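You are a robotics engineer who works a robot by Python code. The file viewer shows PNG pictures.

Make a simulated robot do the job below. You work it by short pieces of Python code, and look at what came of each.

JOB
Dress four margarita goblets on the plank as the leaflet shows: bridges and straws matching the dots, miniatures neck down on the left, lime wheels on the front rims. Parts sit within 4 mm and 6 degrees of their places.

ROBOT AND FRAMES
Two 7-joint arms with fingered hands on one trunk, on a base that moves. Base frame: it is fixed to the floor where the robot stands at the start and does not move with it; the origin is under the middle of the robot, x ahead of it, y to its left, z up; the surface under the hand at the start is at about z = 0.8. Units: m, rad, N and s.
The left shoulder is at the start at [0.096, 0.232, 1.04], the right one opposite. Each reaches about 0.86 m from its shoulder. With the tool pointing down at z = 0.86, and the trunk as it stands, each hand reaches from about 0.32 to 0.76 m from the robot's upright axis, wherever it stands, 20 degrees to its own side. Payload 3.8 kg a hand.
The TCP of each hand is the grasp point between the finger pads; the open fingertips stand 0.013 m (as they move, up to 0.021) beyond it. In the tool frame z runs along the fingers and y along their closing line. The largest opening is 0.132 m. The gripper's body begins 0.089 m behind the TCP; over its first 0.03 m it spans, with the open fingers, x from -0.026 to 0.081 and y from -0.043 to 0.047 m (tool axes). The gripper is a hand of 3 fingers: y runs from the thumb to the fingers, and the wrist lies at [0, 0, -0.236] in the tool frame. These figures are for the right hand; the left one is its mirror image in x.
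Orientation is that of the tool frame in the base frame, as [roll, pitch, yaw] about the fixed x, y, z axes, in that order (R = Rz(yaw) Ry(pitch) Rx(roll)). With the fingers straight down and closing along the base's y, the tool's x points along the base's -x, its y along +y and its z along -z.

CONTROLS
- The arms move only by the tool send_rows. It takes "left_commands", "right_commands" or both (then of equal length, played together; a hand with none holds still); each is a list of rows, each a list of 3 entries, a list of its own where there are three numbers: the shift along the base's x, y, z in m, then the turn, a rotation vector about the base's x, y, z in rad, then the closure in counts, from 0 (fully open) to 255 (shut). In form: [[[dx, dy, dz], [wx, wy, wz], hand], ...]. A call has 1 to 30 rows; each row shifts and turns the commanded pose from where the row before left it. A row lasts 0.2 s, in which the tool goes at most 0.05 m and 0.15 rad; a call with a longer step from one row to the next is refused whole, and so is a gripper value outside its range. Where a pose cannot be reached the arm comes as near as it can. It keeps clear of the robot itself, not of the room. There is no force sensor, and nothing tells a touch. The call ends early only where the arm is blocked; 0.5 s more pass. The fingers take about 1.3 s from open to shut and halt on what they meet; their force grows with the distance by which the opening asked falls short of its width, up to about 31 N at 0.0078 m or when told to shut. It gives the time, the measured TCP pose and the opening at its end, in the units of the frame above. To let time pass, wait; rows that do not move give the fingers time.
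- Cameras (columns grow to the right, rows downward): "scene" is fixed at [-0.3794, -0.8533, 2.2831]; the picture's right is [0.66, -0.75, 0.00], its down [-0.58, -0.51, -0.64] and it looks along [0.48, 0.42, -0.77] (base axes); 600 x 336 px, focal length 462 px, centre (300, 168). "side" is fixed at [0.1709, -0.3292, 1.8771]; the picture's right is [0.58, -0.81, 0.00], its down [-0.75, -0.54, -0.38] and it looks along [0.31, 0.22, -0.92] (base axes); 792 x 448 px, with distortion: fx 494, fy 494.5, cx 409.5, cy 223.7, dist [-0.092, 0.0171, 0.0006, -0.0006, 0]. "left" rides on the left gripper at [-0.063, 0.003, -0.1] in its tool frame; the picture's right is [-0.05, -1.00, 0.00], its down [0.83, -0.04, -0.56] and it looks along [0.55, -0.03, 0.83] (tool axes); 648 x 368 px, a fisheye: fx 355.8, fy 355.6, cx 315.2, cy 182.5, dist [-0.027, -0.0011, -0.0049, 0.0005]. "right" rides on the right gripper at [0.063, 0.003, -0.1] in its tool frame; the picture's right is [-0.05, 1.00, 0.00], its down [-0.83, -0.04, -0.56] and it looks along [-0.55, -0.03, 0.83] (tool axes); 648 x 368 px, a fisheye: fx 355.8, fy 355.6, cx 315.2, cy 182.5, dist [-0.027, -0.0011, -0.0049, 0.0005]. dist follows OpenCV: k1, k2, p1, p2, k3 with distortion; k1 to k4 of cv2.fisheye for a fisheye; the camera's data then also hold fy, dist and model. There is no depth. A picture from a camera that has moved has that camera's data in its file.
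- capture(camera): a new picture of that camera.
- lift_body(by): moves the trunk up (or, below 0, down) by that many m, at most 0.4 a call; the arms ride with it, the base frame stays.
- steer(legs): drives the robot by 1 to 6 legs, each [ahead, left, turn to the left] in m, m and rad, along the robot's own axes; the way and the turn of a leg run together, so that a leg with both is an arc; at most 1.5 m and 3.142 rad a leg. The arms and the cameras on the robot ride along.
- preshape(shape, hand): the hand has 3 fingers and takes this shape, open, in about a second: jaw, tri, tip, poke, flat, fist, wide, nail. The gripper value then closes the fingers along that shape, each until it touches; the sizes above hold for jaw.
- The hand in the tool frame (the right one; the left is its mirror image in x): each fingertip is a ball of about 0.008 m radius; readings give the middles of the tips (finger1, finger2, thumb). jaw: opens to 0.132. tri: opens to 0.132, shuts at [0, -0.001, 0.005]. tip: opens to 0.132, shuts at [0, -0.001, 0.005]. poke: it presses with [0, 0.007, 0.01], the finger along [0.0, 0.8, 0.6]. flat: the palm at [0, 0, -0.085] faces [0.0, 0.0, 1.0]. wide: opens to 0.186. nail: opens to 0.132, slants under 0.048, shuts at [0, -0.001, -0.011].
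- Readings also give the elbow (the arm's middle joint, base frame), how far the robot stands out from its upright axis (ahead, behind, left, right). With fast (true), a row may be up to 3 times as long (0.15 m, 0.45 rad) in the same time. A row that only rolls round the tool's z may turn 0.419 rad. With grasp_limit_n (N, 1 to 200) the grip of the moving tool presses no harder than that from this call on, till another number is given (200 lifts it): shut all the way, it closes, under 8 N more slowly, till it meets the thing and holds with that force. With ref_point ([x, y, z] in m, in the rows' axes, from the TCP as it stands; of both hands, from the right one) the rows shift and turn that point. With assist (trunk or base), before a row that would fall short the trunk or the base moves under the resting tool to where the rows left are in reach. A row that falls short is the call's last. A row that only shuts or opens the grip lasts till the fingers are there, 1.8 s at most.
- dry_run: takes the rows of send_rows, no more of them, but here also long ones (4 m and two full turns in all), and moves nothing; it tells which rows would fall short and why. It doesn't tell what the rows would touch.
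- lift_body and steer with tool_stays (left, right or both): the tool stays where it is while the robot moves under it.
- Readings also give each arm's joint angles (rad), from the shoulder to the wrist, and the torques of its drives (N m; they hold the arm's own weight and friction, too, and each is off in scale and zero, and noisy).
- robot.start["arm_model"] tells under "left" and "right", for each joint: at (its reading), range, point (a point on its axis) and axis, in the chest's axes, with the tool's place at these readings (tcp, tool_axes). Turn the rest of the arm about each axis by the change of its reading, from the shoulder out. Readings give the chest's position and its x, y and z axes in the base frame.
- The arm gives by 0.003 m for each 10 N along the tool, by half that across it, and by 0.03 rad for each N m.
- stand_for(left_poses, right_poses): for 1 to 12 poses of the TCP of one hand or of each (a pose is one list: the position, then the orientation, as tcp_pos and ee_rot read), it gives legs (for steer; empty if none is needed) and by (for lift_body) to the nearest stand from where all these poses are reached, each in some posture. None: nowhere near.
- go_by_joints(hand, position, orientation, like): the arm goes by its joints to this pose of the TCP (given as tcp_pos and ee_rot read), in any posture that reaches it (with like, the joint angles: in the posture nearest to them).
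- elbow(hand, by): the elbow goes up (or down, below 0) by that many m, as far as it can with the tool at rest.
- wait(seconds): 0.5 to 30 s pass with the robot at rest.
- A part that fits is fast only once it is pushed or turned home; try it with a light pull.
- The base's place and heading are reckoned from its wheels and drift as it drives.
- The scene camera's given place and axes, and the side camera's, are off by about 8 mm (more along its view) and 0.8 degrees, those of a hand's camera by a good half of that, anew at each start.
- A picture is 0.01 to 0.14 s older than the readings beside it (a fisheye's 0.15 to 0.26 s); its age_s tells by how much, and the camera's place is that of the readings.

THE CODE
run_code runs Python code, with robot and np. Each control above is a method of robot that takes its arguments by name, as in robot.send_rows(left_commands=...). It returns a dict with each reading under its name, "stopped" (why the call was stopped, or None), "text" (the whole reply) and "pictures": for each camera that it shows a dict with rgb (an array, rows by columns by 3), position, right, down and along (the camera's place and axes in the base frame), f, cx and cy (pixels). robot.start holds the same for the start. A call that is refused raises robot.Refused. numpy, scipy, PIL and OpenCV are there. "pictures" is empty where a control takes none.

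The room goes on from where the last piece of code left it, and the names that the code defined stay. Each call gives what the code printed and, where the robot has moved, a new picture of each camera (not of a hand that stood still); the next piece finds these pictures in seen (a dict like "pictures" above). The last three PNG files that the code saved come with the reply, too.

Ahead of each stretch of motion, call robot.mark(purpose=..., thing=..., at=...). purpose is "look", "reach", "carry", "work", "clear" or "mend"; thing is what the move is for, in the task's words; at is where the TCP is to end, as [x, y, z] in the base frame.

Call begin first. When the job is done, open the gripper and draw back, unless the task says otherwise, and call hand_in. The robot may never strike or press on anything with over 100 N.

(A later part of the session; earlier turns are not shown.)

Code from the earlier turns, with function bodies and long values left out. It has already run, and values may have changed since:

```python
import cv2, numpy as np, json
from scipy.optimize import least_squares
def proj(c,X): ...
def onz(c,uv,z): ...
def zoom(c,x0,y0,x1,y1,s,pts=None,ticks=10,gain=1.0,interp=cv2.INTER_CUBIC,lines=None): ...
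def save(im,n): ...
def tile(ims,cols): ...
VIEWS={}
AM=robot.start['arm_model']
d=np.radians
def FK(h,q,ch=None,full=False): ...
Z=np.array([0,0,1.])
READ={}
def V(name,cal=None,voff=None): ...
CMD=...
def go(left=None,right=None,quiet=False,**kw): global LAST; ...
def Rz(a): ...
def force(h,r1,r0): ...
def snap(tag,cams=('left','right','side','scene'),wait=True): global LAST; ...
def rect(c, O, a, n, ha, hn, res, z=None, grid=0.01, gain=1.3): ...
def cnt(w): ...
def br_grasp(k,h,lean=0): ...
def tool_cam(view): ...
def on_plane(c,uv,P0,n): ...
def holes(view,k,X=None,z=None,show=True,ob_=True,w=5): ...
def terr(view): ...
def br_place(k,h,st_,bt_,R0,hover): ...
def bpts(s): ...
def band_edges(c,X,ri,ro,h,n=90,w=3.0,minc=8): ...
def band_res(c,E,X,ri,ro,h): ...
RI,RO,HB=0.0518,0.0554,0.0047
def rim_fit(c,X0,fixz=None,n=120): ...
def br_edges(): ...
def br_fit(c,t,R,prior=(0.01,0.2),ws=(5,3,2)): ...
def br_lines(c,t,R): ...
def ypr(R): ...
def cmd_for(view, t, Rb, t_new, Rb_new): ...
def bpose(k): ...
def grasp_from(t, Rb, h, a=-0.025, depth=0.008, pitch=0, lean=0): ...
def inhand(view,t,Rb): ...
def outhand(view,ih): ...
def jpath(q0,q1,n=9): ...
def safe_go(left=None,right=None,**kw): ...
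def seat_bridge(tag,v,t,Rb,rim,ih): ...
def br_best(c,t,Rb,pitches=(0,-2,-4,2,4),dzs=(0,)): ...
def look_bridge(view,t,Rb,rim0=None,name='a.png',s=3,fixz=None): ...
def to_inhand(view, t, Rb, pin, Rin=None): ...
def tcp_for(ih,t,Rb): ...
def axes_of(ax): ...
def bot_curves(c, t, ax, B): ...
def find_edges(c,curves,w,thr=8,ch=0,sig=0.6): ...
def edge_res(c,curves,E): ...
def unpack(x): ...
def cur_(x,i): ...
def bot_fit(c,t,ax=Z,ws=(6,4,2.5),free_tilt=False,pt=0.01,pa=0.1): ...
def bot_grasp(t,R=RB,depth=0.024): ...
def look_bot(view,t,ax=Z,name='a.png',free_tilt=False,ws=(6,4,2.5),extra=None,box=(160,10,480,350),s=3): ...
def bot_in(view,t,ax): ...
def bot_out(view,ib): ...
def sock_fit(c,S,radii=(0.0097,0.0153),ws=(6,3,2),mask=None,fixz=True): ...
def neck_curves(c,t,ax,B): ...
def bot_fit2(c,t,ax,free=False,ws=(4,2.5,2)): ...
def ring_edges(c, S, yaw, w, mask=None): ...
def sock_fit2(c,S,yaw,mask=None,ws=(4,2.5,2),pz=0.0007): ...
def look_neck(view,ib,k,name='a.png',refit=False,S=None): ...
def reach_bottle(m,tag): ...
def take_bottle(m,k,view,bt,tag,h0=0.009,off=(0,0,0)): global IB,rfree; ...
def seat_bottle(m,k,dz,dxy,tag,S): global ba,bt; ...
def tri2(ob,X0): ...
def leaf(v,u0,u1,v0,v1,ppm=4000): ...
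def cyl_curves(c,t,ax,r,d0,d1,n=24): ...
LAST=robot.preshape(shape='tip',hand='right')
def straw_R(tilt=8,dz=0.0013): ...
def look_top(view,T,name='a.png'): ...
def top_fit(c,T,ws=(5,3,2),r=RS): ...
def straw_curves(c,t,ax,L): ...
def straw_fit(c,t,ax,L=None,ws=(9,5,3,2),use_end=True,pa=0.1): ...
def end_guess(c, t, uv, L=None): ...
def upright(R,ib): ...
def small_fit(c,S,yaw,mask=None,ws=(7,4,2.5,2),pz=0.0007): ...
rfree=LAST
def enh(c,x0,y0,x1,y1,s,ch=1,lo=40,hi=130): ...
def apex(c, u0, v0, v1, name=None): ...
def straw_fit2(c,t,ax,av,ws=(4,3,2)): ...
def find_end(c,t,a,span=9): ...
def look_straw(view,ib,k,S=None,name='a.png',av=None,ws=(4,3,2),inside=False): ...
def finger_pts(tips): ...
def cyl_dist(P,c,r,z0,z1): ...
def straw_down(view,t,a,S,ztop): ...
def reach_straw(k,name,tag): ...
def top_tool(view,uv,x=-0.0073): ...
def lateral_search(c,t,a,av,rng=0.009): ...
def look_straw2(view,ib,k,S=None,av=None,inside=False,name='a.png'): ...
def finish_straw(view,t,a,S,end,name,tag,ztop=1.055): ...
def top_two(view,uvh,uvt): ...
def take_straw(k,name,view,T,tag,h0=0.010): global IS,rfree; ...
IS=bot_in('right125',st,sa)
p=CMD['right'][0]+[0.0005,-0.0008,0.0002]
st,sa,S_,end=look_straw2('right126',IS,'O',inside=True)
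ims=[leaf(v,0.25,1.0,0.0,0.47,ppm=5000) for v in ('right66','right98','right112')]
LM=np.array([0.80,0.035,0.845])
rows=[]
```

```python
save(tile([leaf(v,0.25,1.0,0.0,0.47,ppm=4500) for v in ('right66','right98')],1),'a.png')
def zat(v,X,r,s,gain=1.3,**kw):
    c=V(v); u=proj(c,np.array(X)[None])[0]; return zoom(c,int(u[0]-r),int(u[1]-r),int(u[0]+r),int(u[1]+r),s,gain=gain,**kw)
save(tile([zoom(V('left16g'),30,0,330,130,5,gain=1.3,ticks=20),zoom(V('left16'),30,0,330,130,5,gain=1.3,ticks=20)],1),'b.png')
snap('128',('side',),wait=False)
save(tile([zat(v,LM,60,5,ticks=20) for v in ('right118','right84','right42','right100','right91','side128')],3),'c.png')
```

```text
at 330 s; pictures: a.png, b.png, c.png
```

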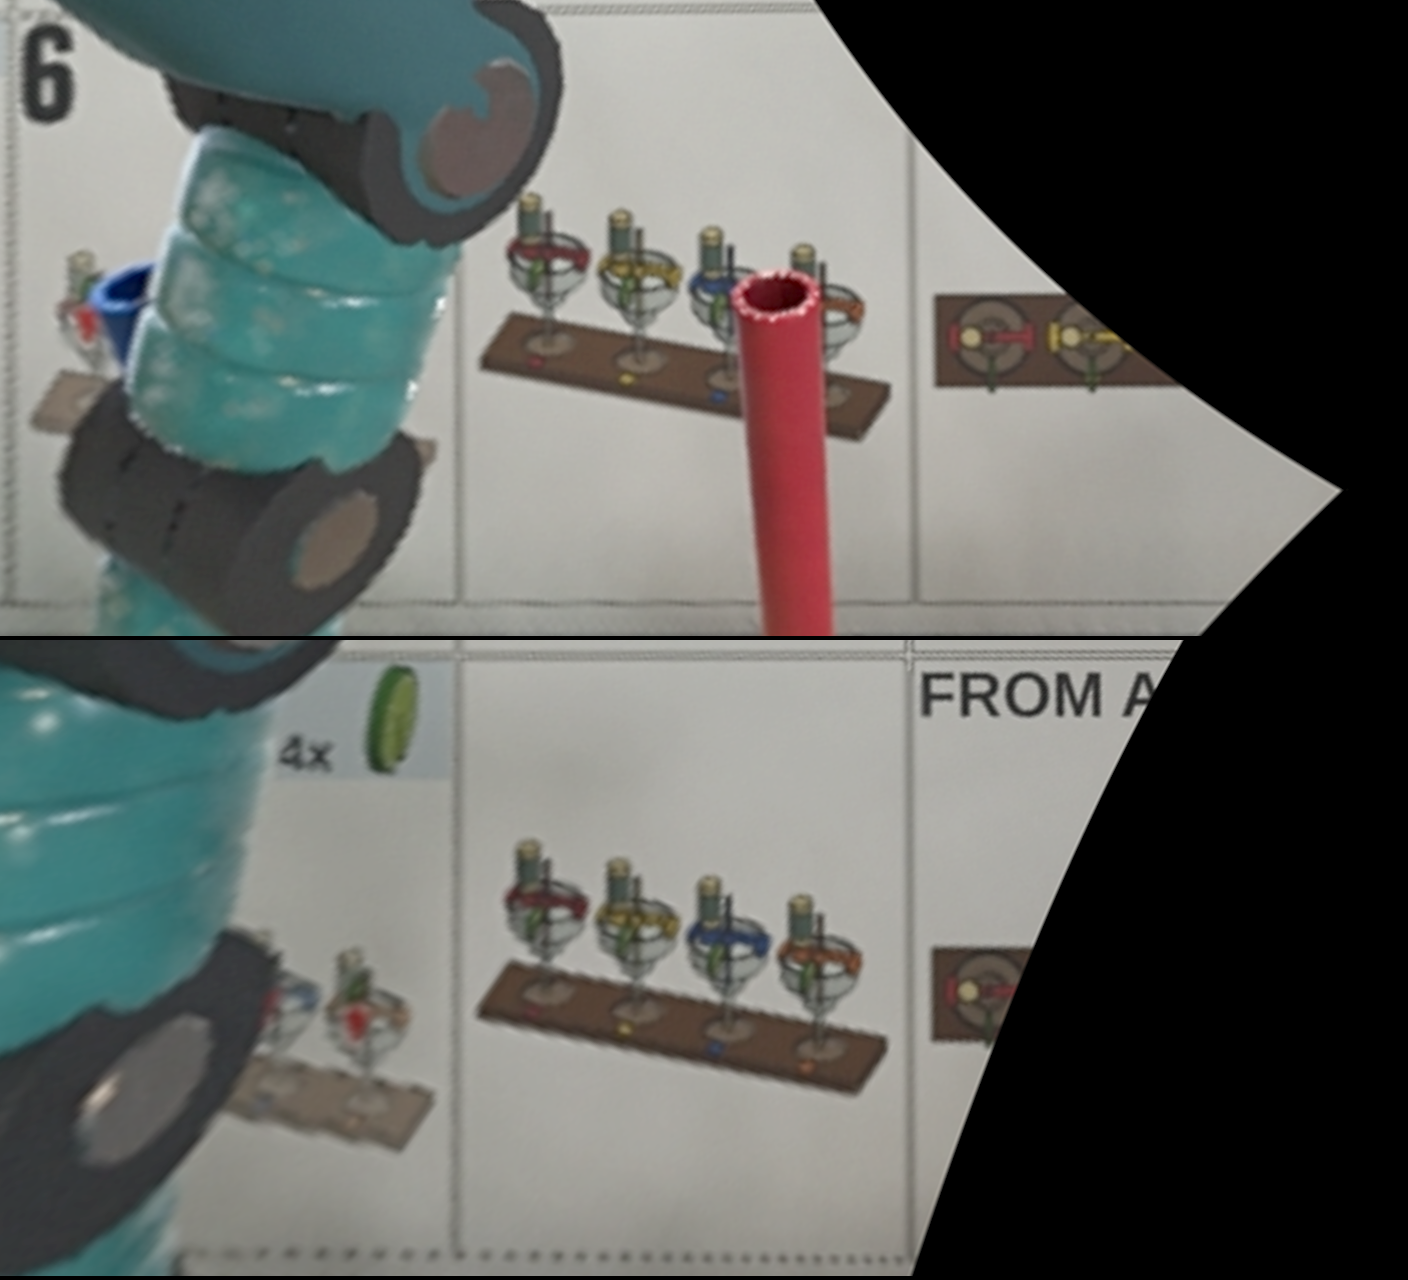

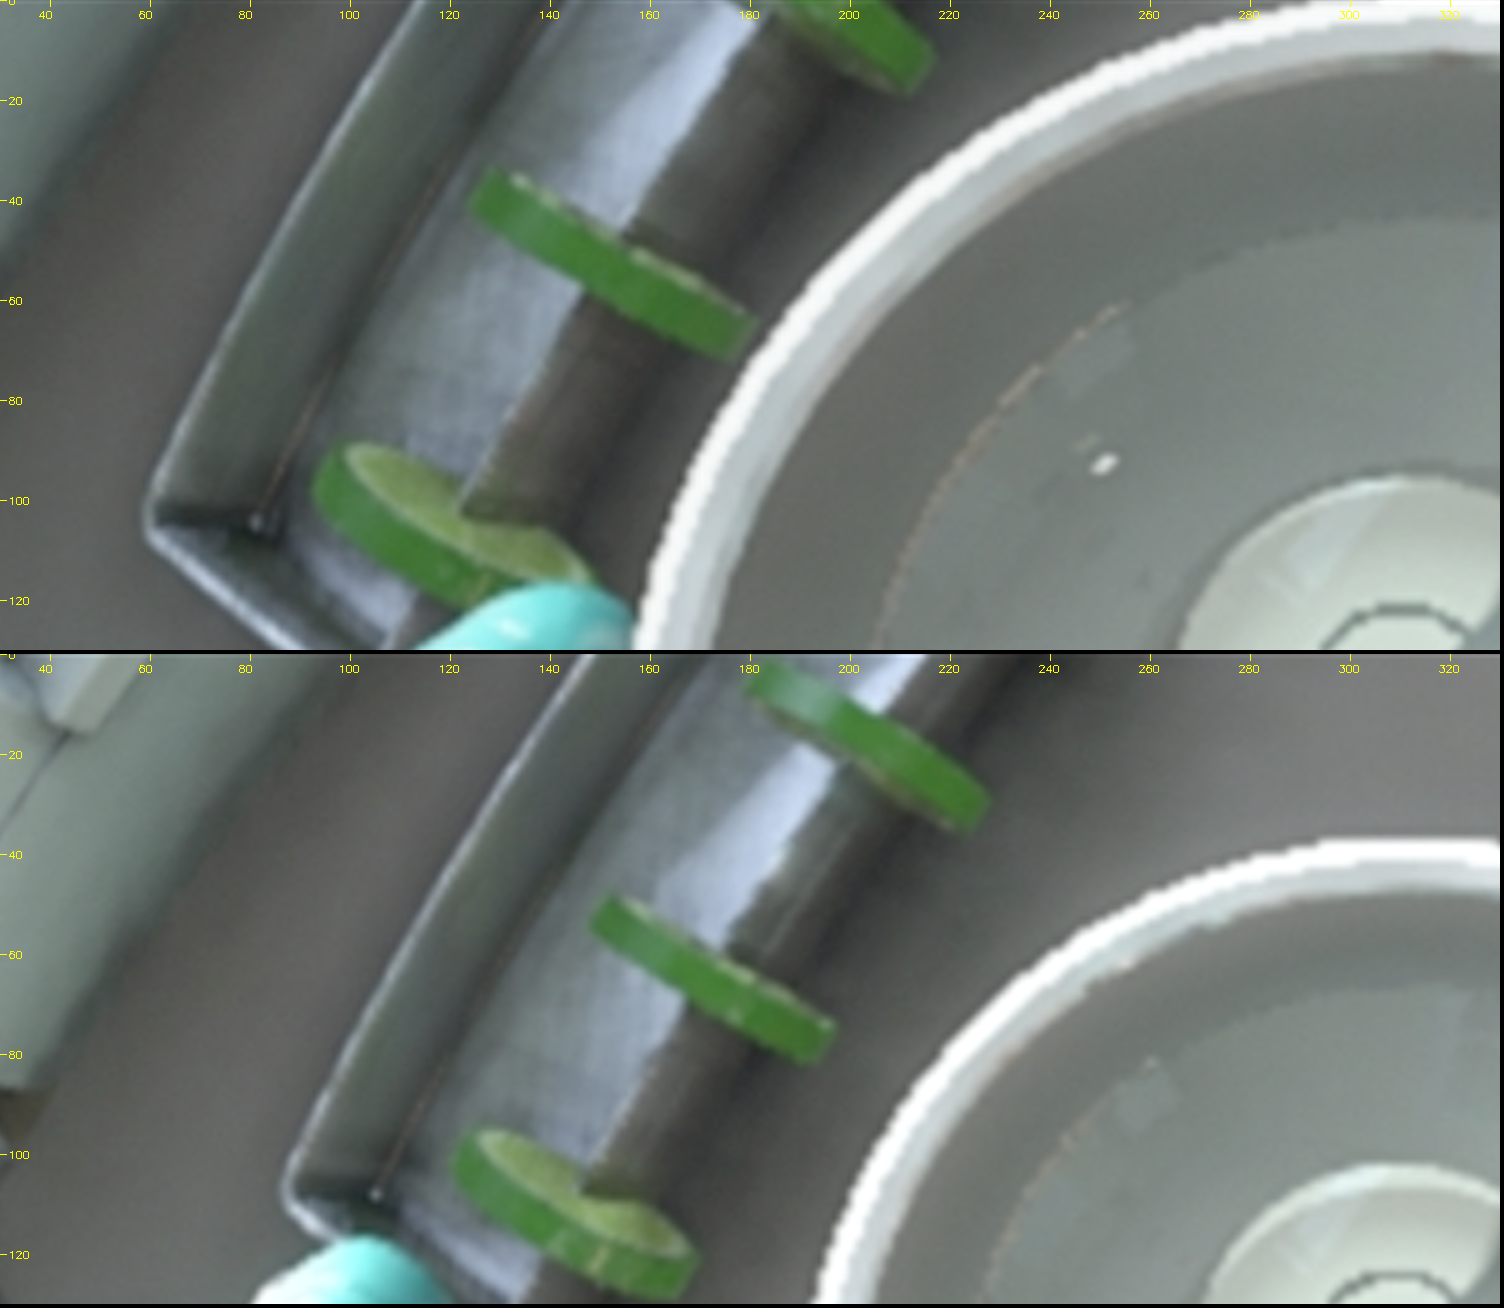

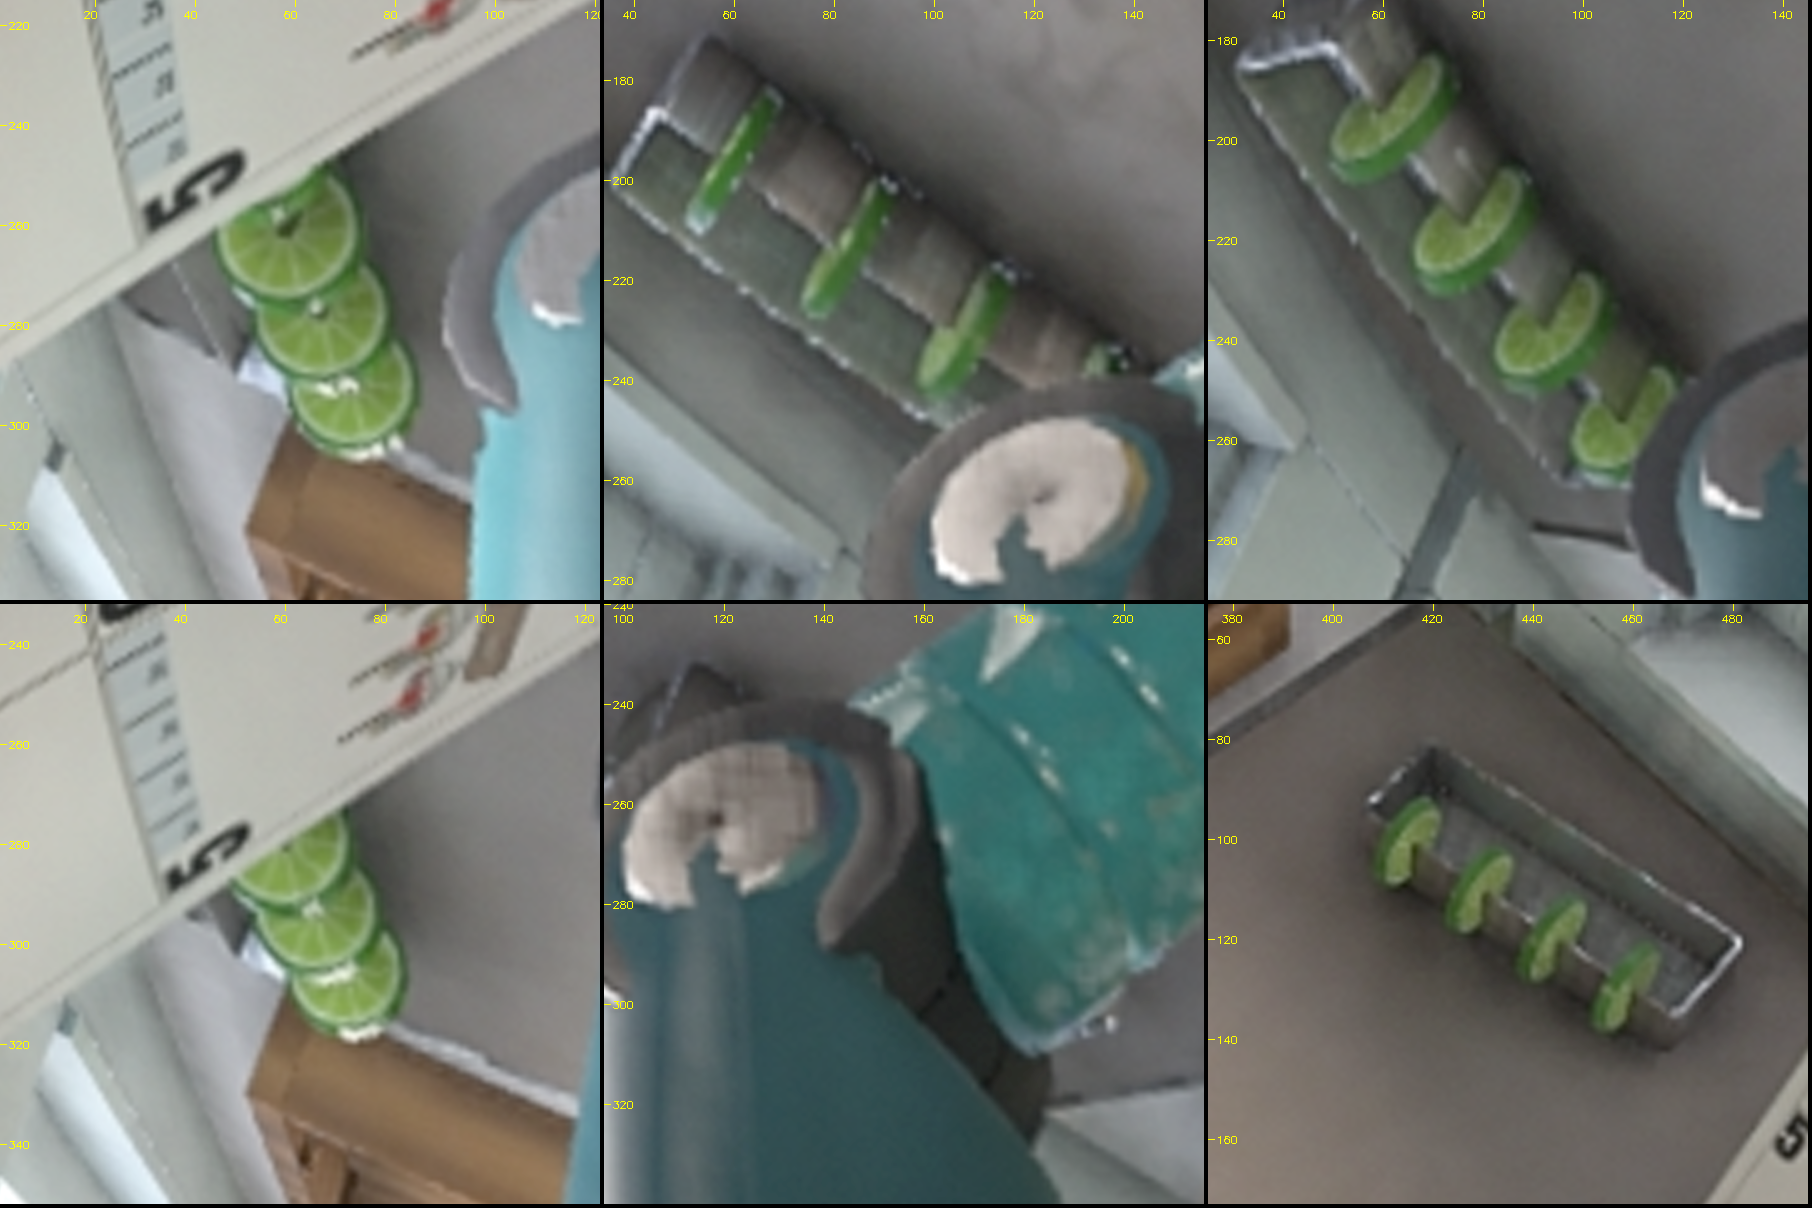

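```python
print({k:v for k,v in LAST.items() if k not in('pictures','text') and 'joint' not in k})
print(robot.start['text'][:2500])
for h in('left','right'):
    T,A,pt,ax=FK(h,LAST[h+'_joint angles'],None,True); print(h,np.round(pt,3),np.round(np.linalg.norm(np.diff(pt,axis=0),axis=1),3)); print(AM[h]['range'])
print(HB,RI,RO)
```

```text
{'stopped': None, 'time_s': 329.8, 'left_tcp_pos': [0.4985, 0.3616, 1.1192], 'left_ee_rot': [3.141, 0.527, 2.789], 'left_opening': 0.0219, 'left_shape': 'jaw', 'left_fingertips': [[-0.0116, 0.0191, 0.0058], [0.0117, 0.0188, 0.0052], [0.0001, -0.0203, 0.004]], 'left_elbow': [0.1244, 0.538, 1.2699], 'right_tcp_pos': [0.3114, -0.2775, 1.048], 'right_ee_rot': [-3.137, 0.147, -1.219], 'right_opening': 0.0193, 'right_shape': 'tip', 'right_fingertips': [[0.013, 0.018, 0.005], [-0.0113, 0.0173, 0.0052], [0.0001, -0.0194, 0.0041]], 'right_elbow': [0.1279, -0.5354, 1.2717], 'trunk travel left (down, up)': [-0.475, 0.007], 'robot x, y, heading': [-0.0019, 0.0017, -0.0], 'stands out': [0.53, 0.28, 0.608, 0.608], 'chest position': [-0.0145, 0.0002, 1.1802], 'chest axes': [[0.9894, 0.0, -0.1452], [0.0, 1.0, 0.0], [0.1452, 0.0, 0.9894]]}
time_s: 0.0
left_tcp_pos: [0.3688, 0.0529, 1.1142]
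left_ee_rot: [3.139, 0.002, -3.141]
left_opening: 0.1316
left_shape: jaw
left_fingertips: [[-0.0122, 0.0735, 0.0053], [0.0111, 0.0743, 0.0045], [-0.0007, -0.0755, 0.0041]]
left_joint angles: [2.562, 0.904, -0.99, 1.717, -0.925, 2.011, 0.058]
left_joint torques: [11.79, 2.4, 4.19, -1.9, 0.07, 0.13, -0.09]
left_elbow: [0.3598, 0.3156, 1.2096]
right_tcp_pos: [0.3003, -0.2165, 1.11]
right_ee_rot: [3.14, 0.0, -3.141]
right_opening: 0.1321
right_shape: jaw
right_fingertips: [[0.0112, 0.0742, 0.0054], [-0.0128, 0.074, 0.0048], [-0.0005, -0.0751, 0.0047]]
right_joint angles: [0.768, 2.553, 0.485, 1.939, -0.433, 1.7, 2.388]
right_joint torques: [3.63, 4.99, 2.44, -4.49, -0.01, 0.02, 0.0]
right_elbow: [0.0916, -0.4193, 1.2782]
trunk travel left (down, up): [-0.325, 0.157]
robot x, y, heading: [-0.0019, 0.0017, -0.0]
stands out: [0.455, 0.283, 0.385, 0.499]
chest position: [0.0513, -0.0008, 1.0253]
chest axes: [[0.8578, 0.0, -0.514], [0.0, 1.0, 0.0], [0.514, 0.0, 0.8578]]
left [[0.005 0.174 1.177]
 [0.027 0.238 1.19 ]
 [0.048 0.33  1.212]
 [0.124 0.537 1.27 ]
 [0.218 0.51  1.293]
 [0.386 0.403 1.324]
 [0.412 0.393 1.276]] [0.069 0.097 0.228 0.1   0.202 0.055]
[[-1.15192, 2.96706], [-0.40143, 2.56563], [-2.56563, 2.56563], [0.03491, 2.51327], [-2.86234, 2.86234], [-2.00713, 2.00713], [-3.00197, 3.00197]]
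right [[ 0.005 -0.174  1.177]
 [ 0.027 -0.238  1.19 ]
 [ 0.049 -0.329  1.213]
 [ 0.126 -0.536  1.271]
 [ 0.204 -0.474  1.281]
 [ 0.321 -0.309  1.283]
 [ 0.318 -0.302  1.228]] [0.069 0.097 0.228 0.1   0.202 0.055]
[[-1.15192, 2.96706], [-0.40143, 2.56563], [-2.56563, 2.56563], [0.03491, 2.51327], [-2.86234, 2.86234], [-2.00713, 2.00713], [-3.00197, 3.00197]]
0.0047 0.0518 0.0554
at 330 s; pictures: none, as the robot has not moved
```

```python
from scipy.spatial import ConvexHull
def disc_pts(C,n,r,t,N=48):
    n=np.array(n,float); n/=np.linalg.norm(n); a=np.cross(n,Z); a/=np.linalg.norm(a); b=np.cross(a,n)
    th=np.linspace(0,2*np.pi,N,endpoint=False); ring=r*(np.cos(th)[:,None]*a+np.sin(th)[:,None]*b)
    return np.stack([C+ring+n*t/2,C+ring-n*t/2])
def green(img):
    f=img.astype(np.float32); return (f[...,1]-0.5*(f[...,0]*0.7+f[...,2]*1.3))/(f.sum(-1)/3+20)
def sil(c,Ps,box,s=4):
    x0,y0,x1,y1=box; m=np.zeros(((y1-y0)*s,(x1-x0)*s),np.uint8)
    for P in Ps:
        q=proj(c,P.reshape(-1,3)); hl=q[ConvexHull(q).vertices]
        cv2.fillConvexPoly(m,np.round(((hl-[x0,y0]+0.5)*s-0.5)*16).astype(np.int32),255,cv2.LINE_AA,4)
    return cv2.resize(m,(x1-x0,y1-y0),interpolation=cv2.INTER_AREA)/255.
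LIM=np.array([[0.798,-0.033,0.845],[0.799,0.013,0.845],[0.802,0.058,0.845],[0.803,0.103,0.845]])
def lime_lines(c,LIM,n,r,t): 
    out=[]
    for C in LIM:
        P=disc_pts(C,n,r,t); out+= [proj(c,np.vstack([p,p[:1]])) for p in P]
    return out
vs=['left16','left16g','right118','right84','right42','right100','side128','right74','right48']
save(tile([zat(v,LM,70 if 'left16' not in v else 100,4 if 'left16' not in v else 2.8,ticks=20,lines=lime_lines(V(v),LIM,[0,1,0],0.024,0.008)) for v in vs],3),'a.png')
```

```text
at 330 s; pictures: a.png
```

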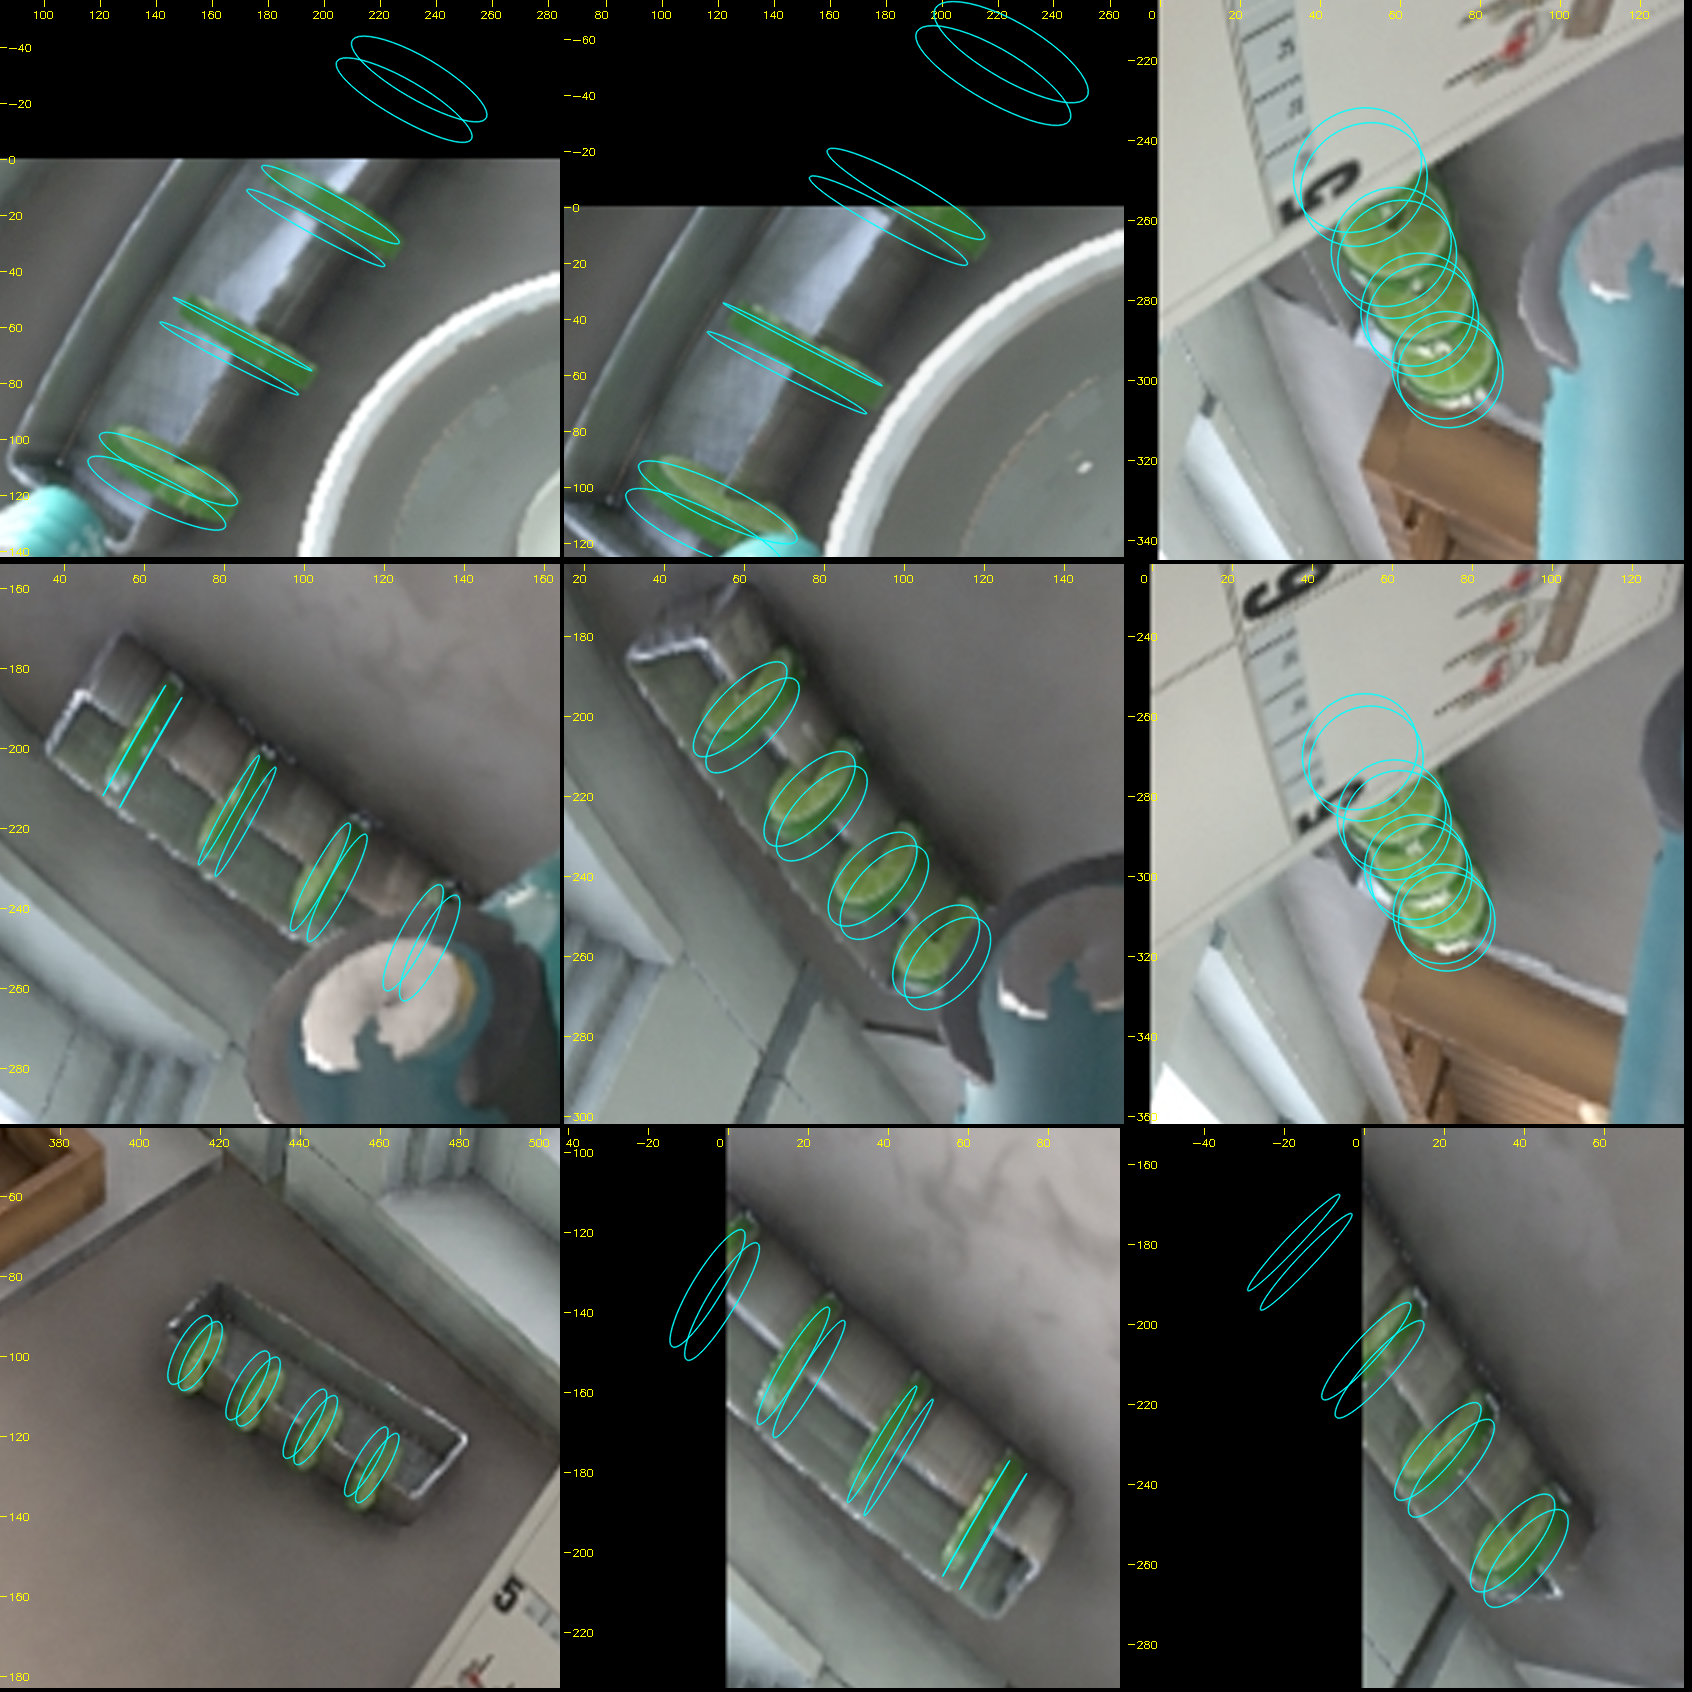

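```python
from scipy.ndimage import map_coordinates
def gmeas(img):
    f=cv2.GaussianBlur(img.astype(np.float32),(0,0),0.5); return (f[...,1]-0.5*(0.8*f[...,0]+1.2*f[...,2]))
def support(c,P,nn): return (proj(c,P.reshape(-1,3))@nn.T).max(0)
def lime_edges(c,Ps,w,G=None,thr=4,step=2.0,inside_min=18):
    G=gmeas(c['rgb']) if G is None else G; H,W_=G.shape; out=[]; hulls=[]
    for P in Ps:
        q=proj(c,P.reshape(-1,3)); hulls.append(q[ConvexHull(q).vertices])
    s=np.linspace(-w,w,int(8*w)+1)
    for k,hl in enumerate(hulls):
        hl=np.vstack([hl,hl[:1]]); L=np.r_[0,np.cumsum(np.linalg.norm(np.diff(hl,axis=0),axis=1))]
        for u in np.arange(0,L[-1],step):
            i=np.searchsorted(L,u,side='right')-1; t=(hl[i+1]-hl[i]); p=hl[i]+t*(u-L[i])/(L[i+1]-L[i]); t/=np.linalg.norm(t); n=np.array([t[1],-t[0]])
            if any(cv2.pointPolygonTest(h2.astype(np.float32),tuple(map(float,p)),True)>-2 for j,h2 in enumerate(hulls) if j!=k): continue
            q=p+s[:,None]*n
            if q.min()<1 or q[:,0].max()>W_-2 or q[:,1].max()>H-2: continue
            v=map_coordinates(G,[q[:,1],q[:,0]],order=1); g=-np.gradient(v,s); j=np.argmax(g)
            if g[j]<thr or j in(0,len(s)-1) or v[:j].max()<inside_min or v[j:].min()>0.5*v[:j].max(): continue
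            ww=np.clip(g-0.5*g[j],0,None)*(np.abs(s-s[j])<2); out.append((k,*(p+n*(ww@s)/ww.sum()),*n))
    return np.array(out)
def lime_res(c,Ps,E):
    r=np.zeros(len(E))
    for k,P in enumerate(Ps):
        m=E[:,0]==k
        if m.any(): r[m]=support(c,P,E[m,3:5])-(E[m,1:3]*E[m,3:5]).sum(1)
    return r
def row(x):
    n=np.array([np.cos(x[3]),np.sin(x[3]),0]); C=np.array([x[:3]+n*x[4]*(i-1.5) for i in range(4)]); return C,n,[disc_pts(c_,n,x[5],x[6],N=72) for c_ in C]
vs=['left16','left16g','right118','right84','right42','right100','side128','right74','right48','right72','right78','right69']
x=np.r_[0.7985,0.0345,0.843,d(88),0.045,0.023,0.0065,np.zeros(2*len(vs))]
for it in range(5):
    Ps=row(x)[2]; cs=[V(v) for v in vs]; Es=[]
    for i,c in enumerate(cs):
        c2=dict(c); c2['cx']=c['cx']+x[7+2*i]; c2['cy']=c['cy']+x[8+2*i]; Es.append(lime_edges(c2,Ps,4 if it<2 else 2.5))
    def f(x):
        Ps=row(x)[2]; out=[x[7:]*2.0]
        for i,c in enumerate(cs):
            if len(Es[i]): out.append(lime_res(c,Ps,Es[i])+Es[i][:,3:5]@x[7+2*i:9+2*i])
        return np.concatenate(out)
    s=least_squares(f,x,loss='soft_l1',f_scale=0.5,x_scale=np.r_[[0.001]*3,0.01,[0.001]*3,np.ones(2*len(vs))]); x=s.x
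    print(np.round(x[:7],4),np.degrees(x[3]),[len(e) for e in Es],np.median(np.abs(s.fun)))
print(np.round(x[7:].reshape(-1,2),1)); LIM,LN,_=row(x); LR,LT=x[5],x[6]; print(LIM)
save(tile([zat(v,LM,70 if 'left16' not in v else 100,4 if 'left16' not in v else 2.8,ticks=20,lines=[l+x[7+2*i:9+2*i] for l in lime_lines(V(v),LIM,LN,LR,LT)]) for i,v in enumerate(vs[:9])],3),'a.png')
```

```text
[0.8002 0.0327 0.8401 1.5134 0.0458 0.0224 0.0059] 86.7106049863497 [158, 133, 47, 100, 130, 35, 96, 104, 91, 113, 119, 113] 0.293602169427354
[0.8005 0.0329 0.84   1.5079 0.046  0.0229 0.0056] 86.39376722273921 [171, 137, 53, 96, 123, 40, 92, 112, 84, 114, 122, 123] 0.3337263435808609
[0.8008 0.0328 0.8396 1.5097 0.0459 0.023  0.0058] 86.49776745549211 [160, 134, 55, 93, 113, 39, 91, 110, 79, 114, 116, 122] 0.2922048894850206
[0.8009 0.0328 0.8395 1.5103 0.0459 0.023  0.0059] 86.531043008942 [161, 131, 54, 95, 114, 40, 91, 110, 80, 111, 115, 118] 0.2769583694382453
[0.8008 0.0328 0.8395 1.5111 0.0459 0.023  0.0059] 86.57746953882209 [161, 129, 54, 94, 113, 40, 92, 109, 80, 111, 114, 118] 0.2687446099310966
[[ 0.5 -0.1]
 [ 0.1  0.5]
 [-0.  -1.3]
 [-0.1  1. ]
 [ 0.4 -0.1]
 [-0.4 -1.2]
 [ 0.   0.1]
 [-1.2 -0.3]
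 [-0.3  0.3]
 [ 0.2  0.4]
 [-0.1  0. ]
 [-0.6 -0.1]]
[[ 0.7967 -0.036   0.8395]
 [ 0.7995  0.0098  0.8395]
 [ 0.8022  0.0557  0.8395]
 [ 0.8049  0.1015  0.8395]]
at 330 s; pictures: a.png
```

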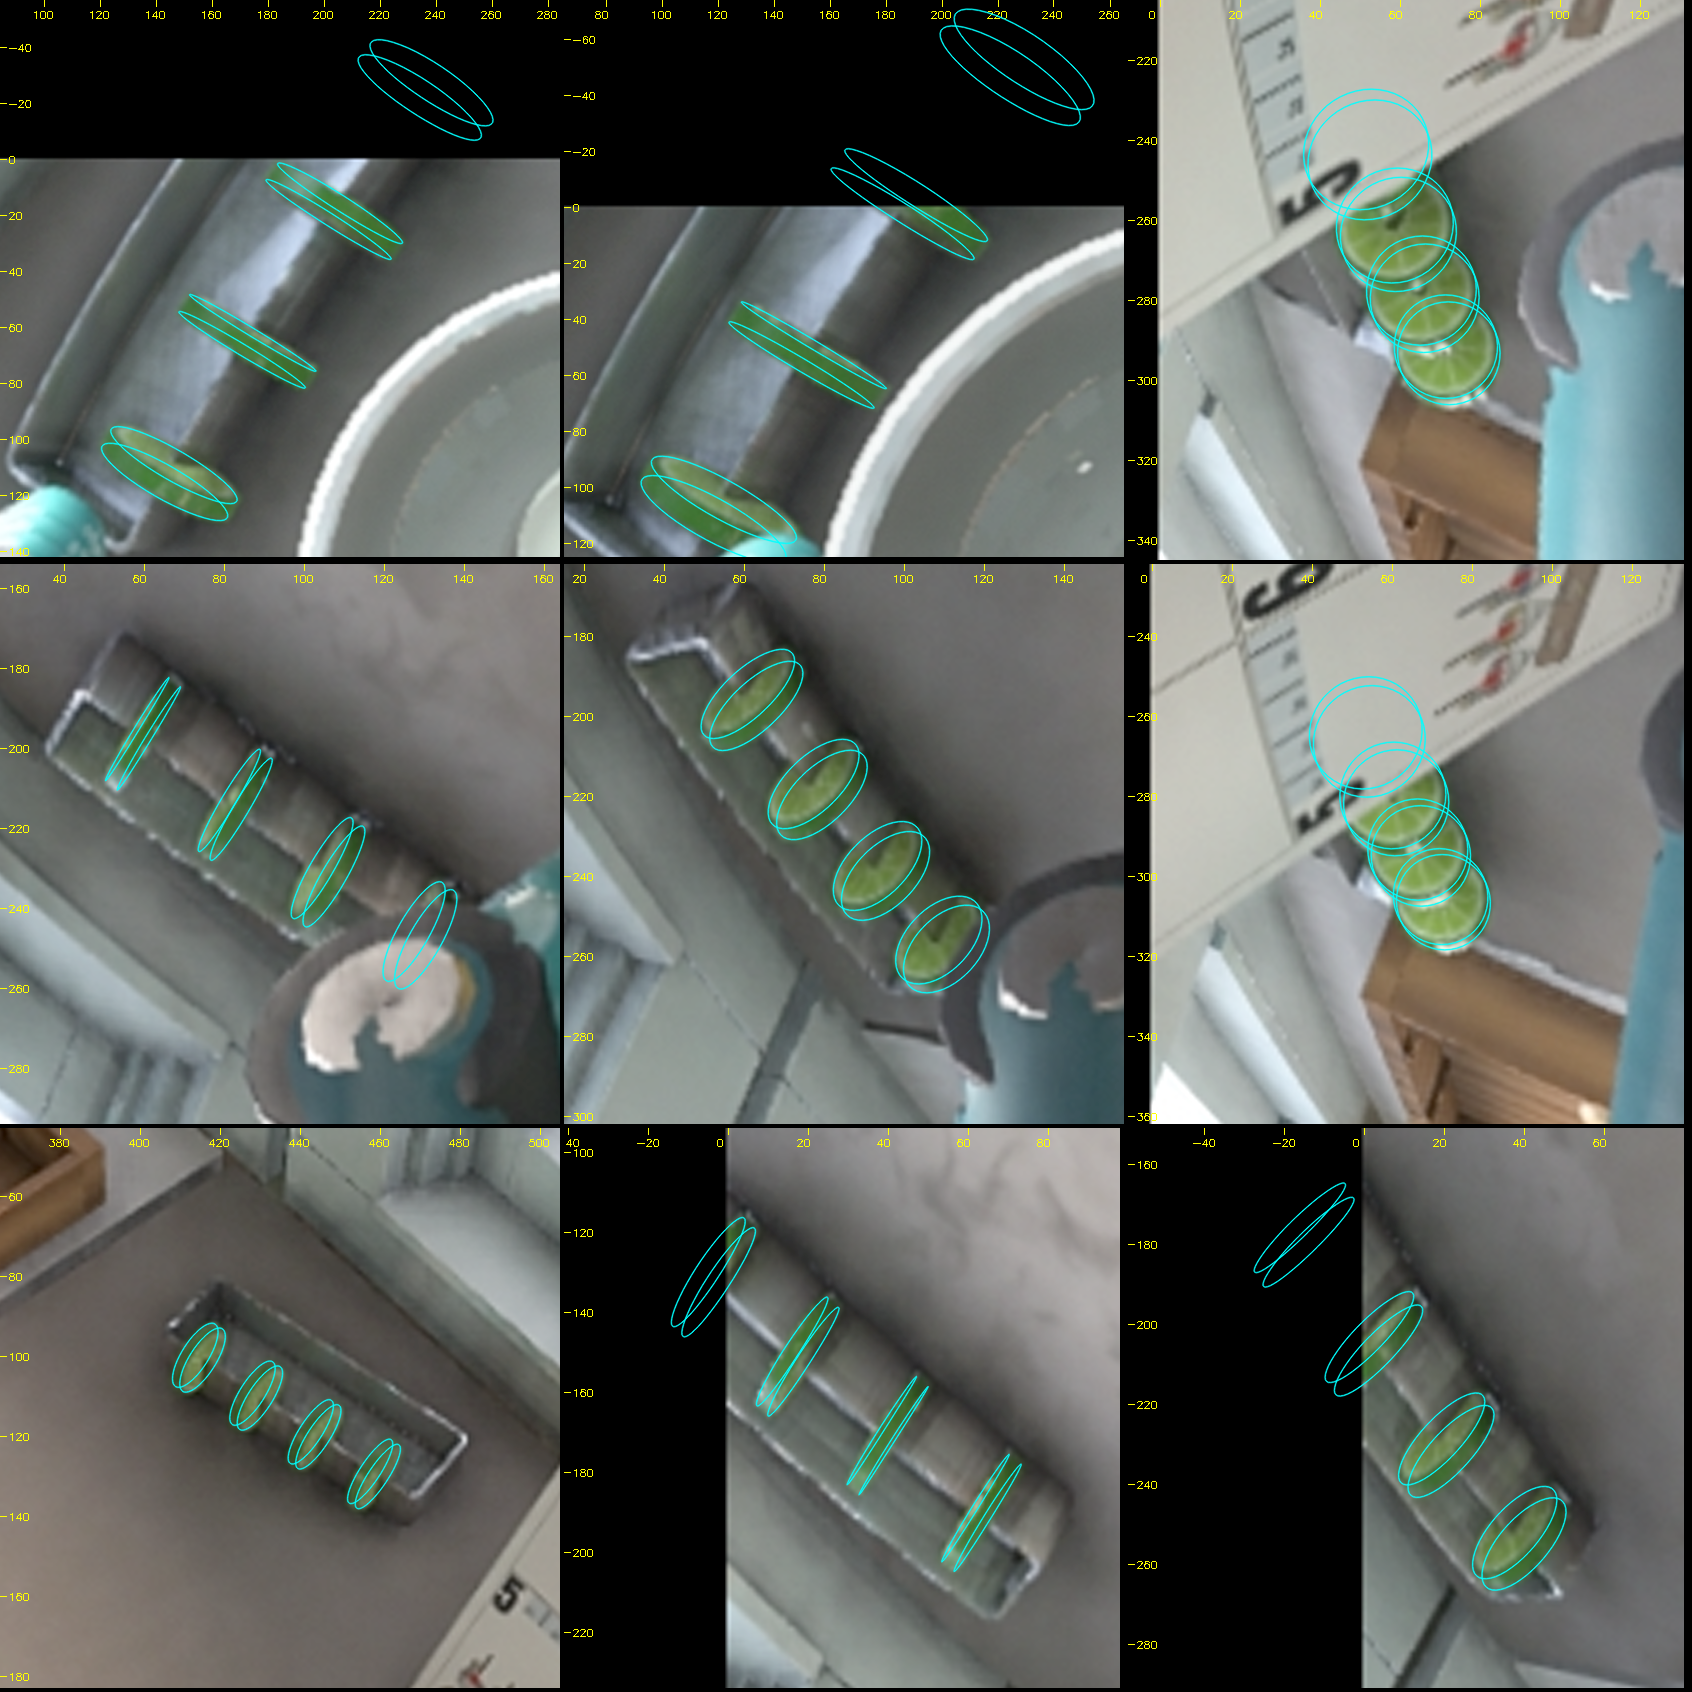

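```python
def rect_plane(v,y,x0,x1,z0,z1,ppm=1000):
    c=V(v); xs=np.linspace(x0,x1,int((x1-x0)*ppm)); zs=np.linspace(z1,z0,int((z1-z0)*ppm)); XX,ZZ=np.meshgrid(xs,zs)
    P=proj(c,np.stack([XX,np.full_like(XX,y),ZZ],-1)).astype(np.float32)
    im=cv2.remap(c['rgb'],P[...,0],P[...,1],cv2.INTER_CUBIC); im=np.ascontiguousarray(np.clip(255*(im/255.)**(1/1.4),0,255).astype(np.uint8))
    for x in np.arange(np.ceil(x0*20)/20,x1,0.05): u=int((x-x0)*ppm); cv2.line(im,(u,0),(u,im.shape[0]),(255,255,0),1); cv2.putText(im,'%.2f'%x,(u+2,12),0,0.35,(255,255,0),1)
    for z in np.arange(np.ceil(z0*10)/10,z1,0.1): u=int((z1-z)*ppm); cv2.line(im,(0,u),(im.shape[1],u),(255,255,0),1); cv2.putText(im,'%.1f'%z,(2,u-2),0,0.35,(255,255,0),1)
    return im
cand=[]
for v in VIEWS:
    if v[:4] in('side','scen'): continue
    c=V(v); H,W_=c['rgb'].shape[:2]; X=np.array([[0.15,0,1.1],[0.1,0,0.9],[0.1,0,0.7]]); uv=proj(c,X)
    ok=((uv>0)&(uv<[W_,H])).all(1)
    if v in READ and READ[v]['chest position'][2]>1.15 and ok.sum()>=2 and abs(c['position'][1])>0.15: cand.append((v,ok.astype(int).tolist(),np.round(c['position'],2).tolist()))
for c_ in cand: print(c_)
c=V('side128'); print(onz(c,np.array([[212,191],[300,308],[400,440]]),0.806))
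save(tile([rect_plane(v,0,-0.1,0.45,0.45,1.3) for v in('right124','right127r','right91')],3),'a.png')
```

```text
('right1', [0, 1, 1], [0.35, -0.54, 1.16])
('right3', [0, 1, 1], [0.35, -0.54, 1.16])
('right4', [0, 1, 1], [0.35, -0.54, 1.16])
('right5', [0, 1, 1], [0.35, -0.54, 1.16])
('right6', [0, 1, 1], [0.35, -0.54, 1.16])
('right7', [0, 1, 1], [0.35, -0.54, 1.16])
('left8', [0, 1, 1], [0.59, 0.21, 1.12])
('right8', [0, 1, 1], [0.35, -0.54, 1.16])
('right9', [0, 1, 1], [0.35, -0.54, 1.16])
('right15', [0, 1, 1], [0.35, -0.54, 1.16])
('right16', [0, 1, 1], [0.35, -0.54, 1.16])
('right17', [0, 1, 1], [0.35, -0.54, 1.16])
('right20', [0, 1, 1], [0.35, -0.54, 1.16])
('right21', [0, 1, 1], [0.35, -0.54, 1.16])
('right22', [0, 1, 1], [0.35, -0.54, 1.16])
('right24', [0, 1, 1], [0.35, -0.54, 1.16])
('right25', [0, 1, 1], [0.35, -0.54, 1.16])
('left28', [0, 1, 1], [0.31, -0.22, 1.11])
('right28', [0, 1, 1], [0.35, -0.54, 1.16])
('left29', [0, 1, 1], [0.32, -0.22, 1.12])
('right29', [0, 1, 1], [0.35, -0.54, 1.16])
('left30', [0, 1, 1], [0.32, -0.21, 1.1])
('left31', [0, 1, 1], [0.32, -0.21, 1.1])
('left32', [0, 1, 1], [0.31, -0.22, 1.1])
('left33', [0, 1, 1], [0.31, -0.23, 1.09])
('left34', [0, 1, 1], [0.31, -0.22, 1.08])
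('left35', [0, 1, 1], [0.31, -0.22, 1.08])
('left36', [0, 1, 1], [0.31, -0.22, 1.09])
('left37', [0, 1, 1], [0.31, -0.23, 1.08])
('left38', [0, 1, 1], [0.51, 0.36, 1.23])
('right41', [0, 1, 1], [0.36, -0.51, 1.01])
('right42', [0, 1, 1], [0.37, -0.22, 1.13])
('right43', [1, 1, 1], [0.4, -0.4, 1.17])
('right61', [0, 1, 1], [0.3, -0.36, 1.1])
('right62', [0, 1, 1], [0.3, -0.36, 1.09])
('right63', [0, 1, 1], [0.29, -0.36, 1.09])
('right64', [0, 1, 1], [0.3, -0.36, 1.08])
('right65', [0, 1, 1], [0.3, -0.36, 1.08])
('left74', [0, 1, 1], [0.51, 0.36, 1.23])
('left75', [0, 1, 1], [0.51, 0.36, 1.23])
('right93', [0, 1, 1], [0.27, -0.31, 1.17])
('right94', [0, 1, 1], [0.27, -0.31, 1.16])
('right95', [0, 1, 1], [0.27, -0.31, 1.16])
('right96', [0, 1, 1], [0.27, -0.31, 1.13])
('right96r', [0, 1, 1], [0.27, -0.31, 1.13])
('right97', [0, 1, 1], [0.5, -0.47, 1.11])
('right98', [0, 1, 1], [0.5, -0.47, 1.07])
('right101', [0, 1, 1], [0.55, -0.47, 1.08])
('left102', [0, 1, 1], [0.51, 0.36, 1.23])
('left103', [0, 1, 1], [0.51, 0.36, 1.23])
('left110', [0, 1, 1], [0.51, 0.36, 1.23])
('left111', [0, 1, 1], [0.51, 0.36, 1.23])
('right119', [1, 1, 1], [0.36, -0.21, 1.24])
('right120', [1, 1, 1], [0.36, -0.21, 1.23])
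('right121', [1, 1, 1], [0.36, -0.21, 1.22])
('right122', [0, 1, 1], [0.36, -0.21, 1.13])
('right122r', [0, 1, 1], [0.36, -0.21, 1.13])
('right124', [1, 1, 1], [0.33, -0.34, 1.24])
('right125', [1, 1, 1], [0.33, -0.35, 1.23])
('right126', [0, 1, 1], [0.33, -0.35, 1.22])
('right127', [0, 1, 1], [0.34, -0.35, 1.13])
('right127r', [0, 1, 1], [0.34, -0.35, 1.13])
[[ 0.3257  0.3621  0.806 ]
 [ 0.2333  0.0024  0.806 ]
 [ 0.1435 -0.3316  0.806 ]]
at 330 s; pictures: a.png
```

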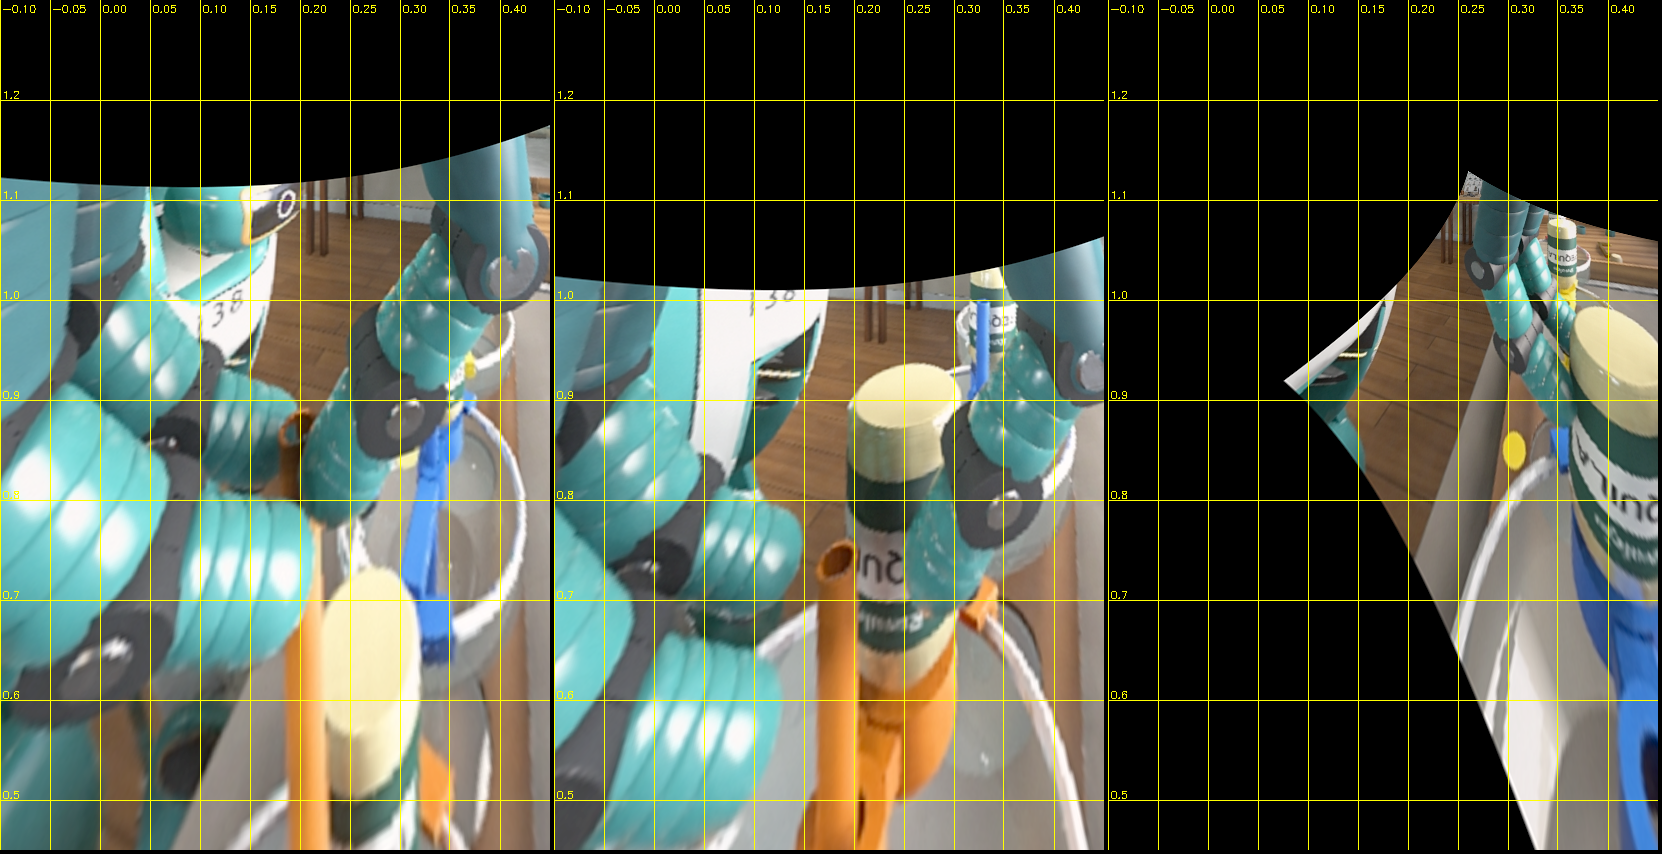

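```python
save(tile([rect_plane(v,0,-0.15,0.45,0.0,1.3,ppm=750) for v in('right29','right43','left111','left8')],4),'a.png')
save(tile([zoom(V(v),0,0,648,368,1.4,ticks=0,gain=1.4) for v in('right29','right43','left111','left8')],2),'b.png')
snap('128',('scene',),wait=False); save(zoom(V('scene128'),60,60,420,336,5,gain=1.4,ticks=20),'c.png')
```

```text
at 330 s; pictures: a.png, b.png, c.png
```

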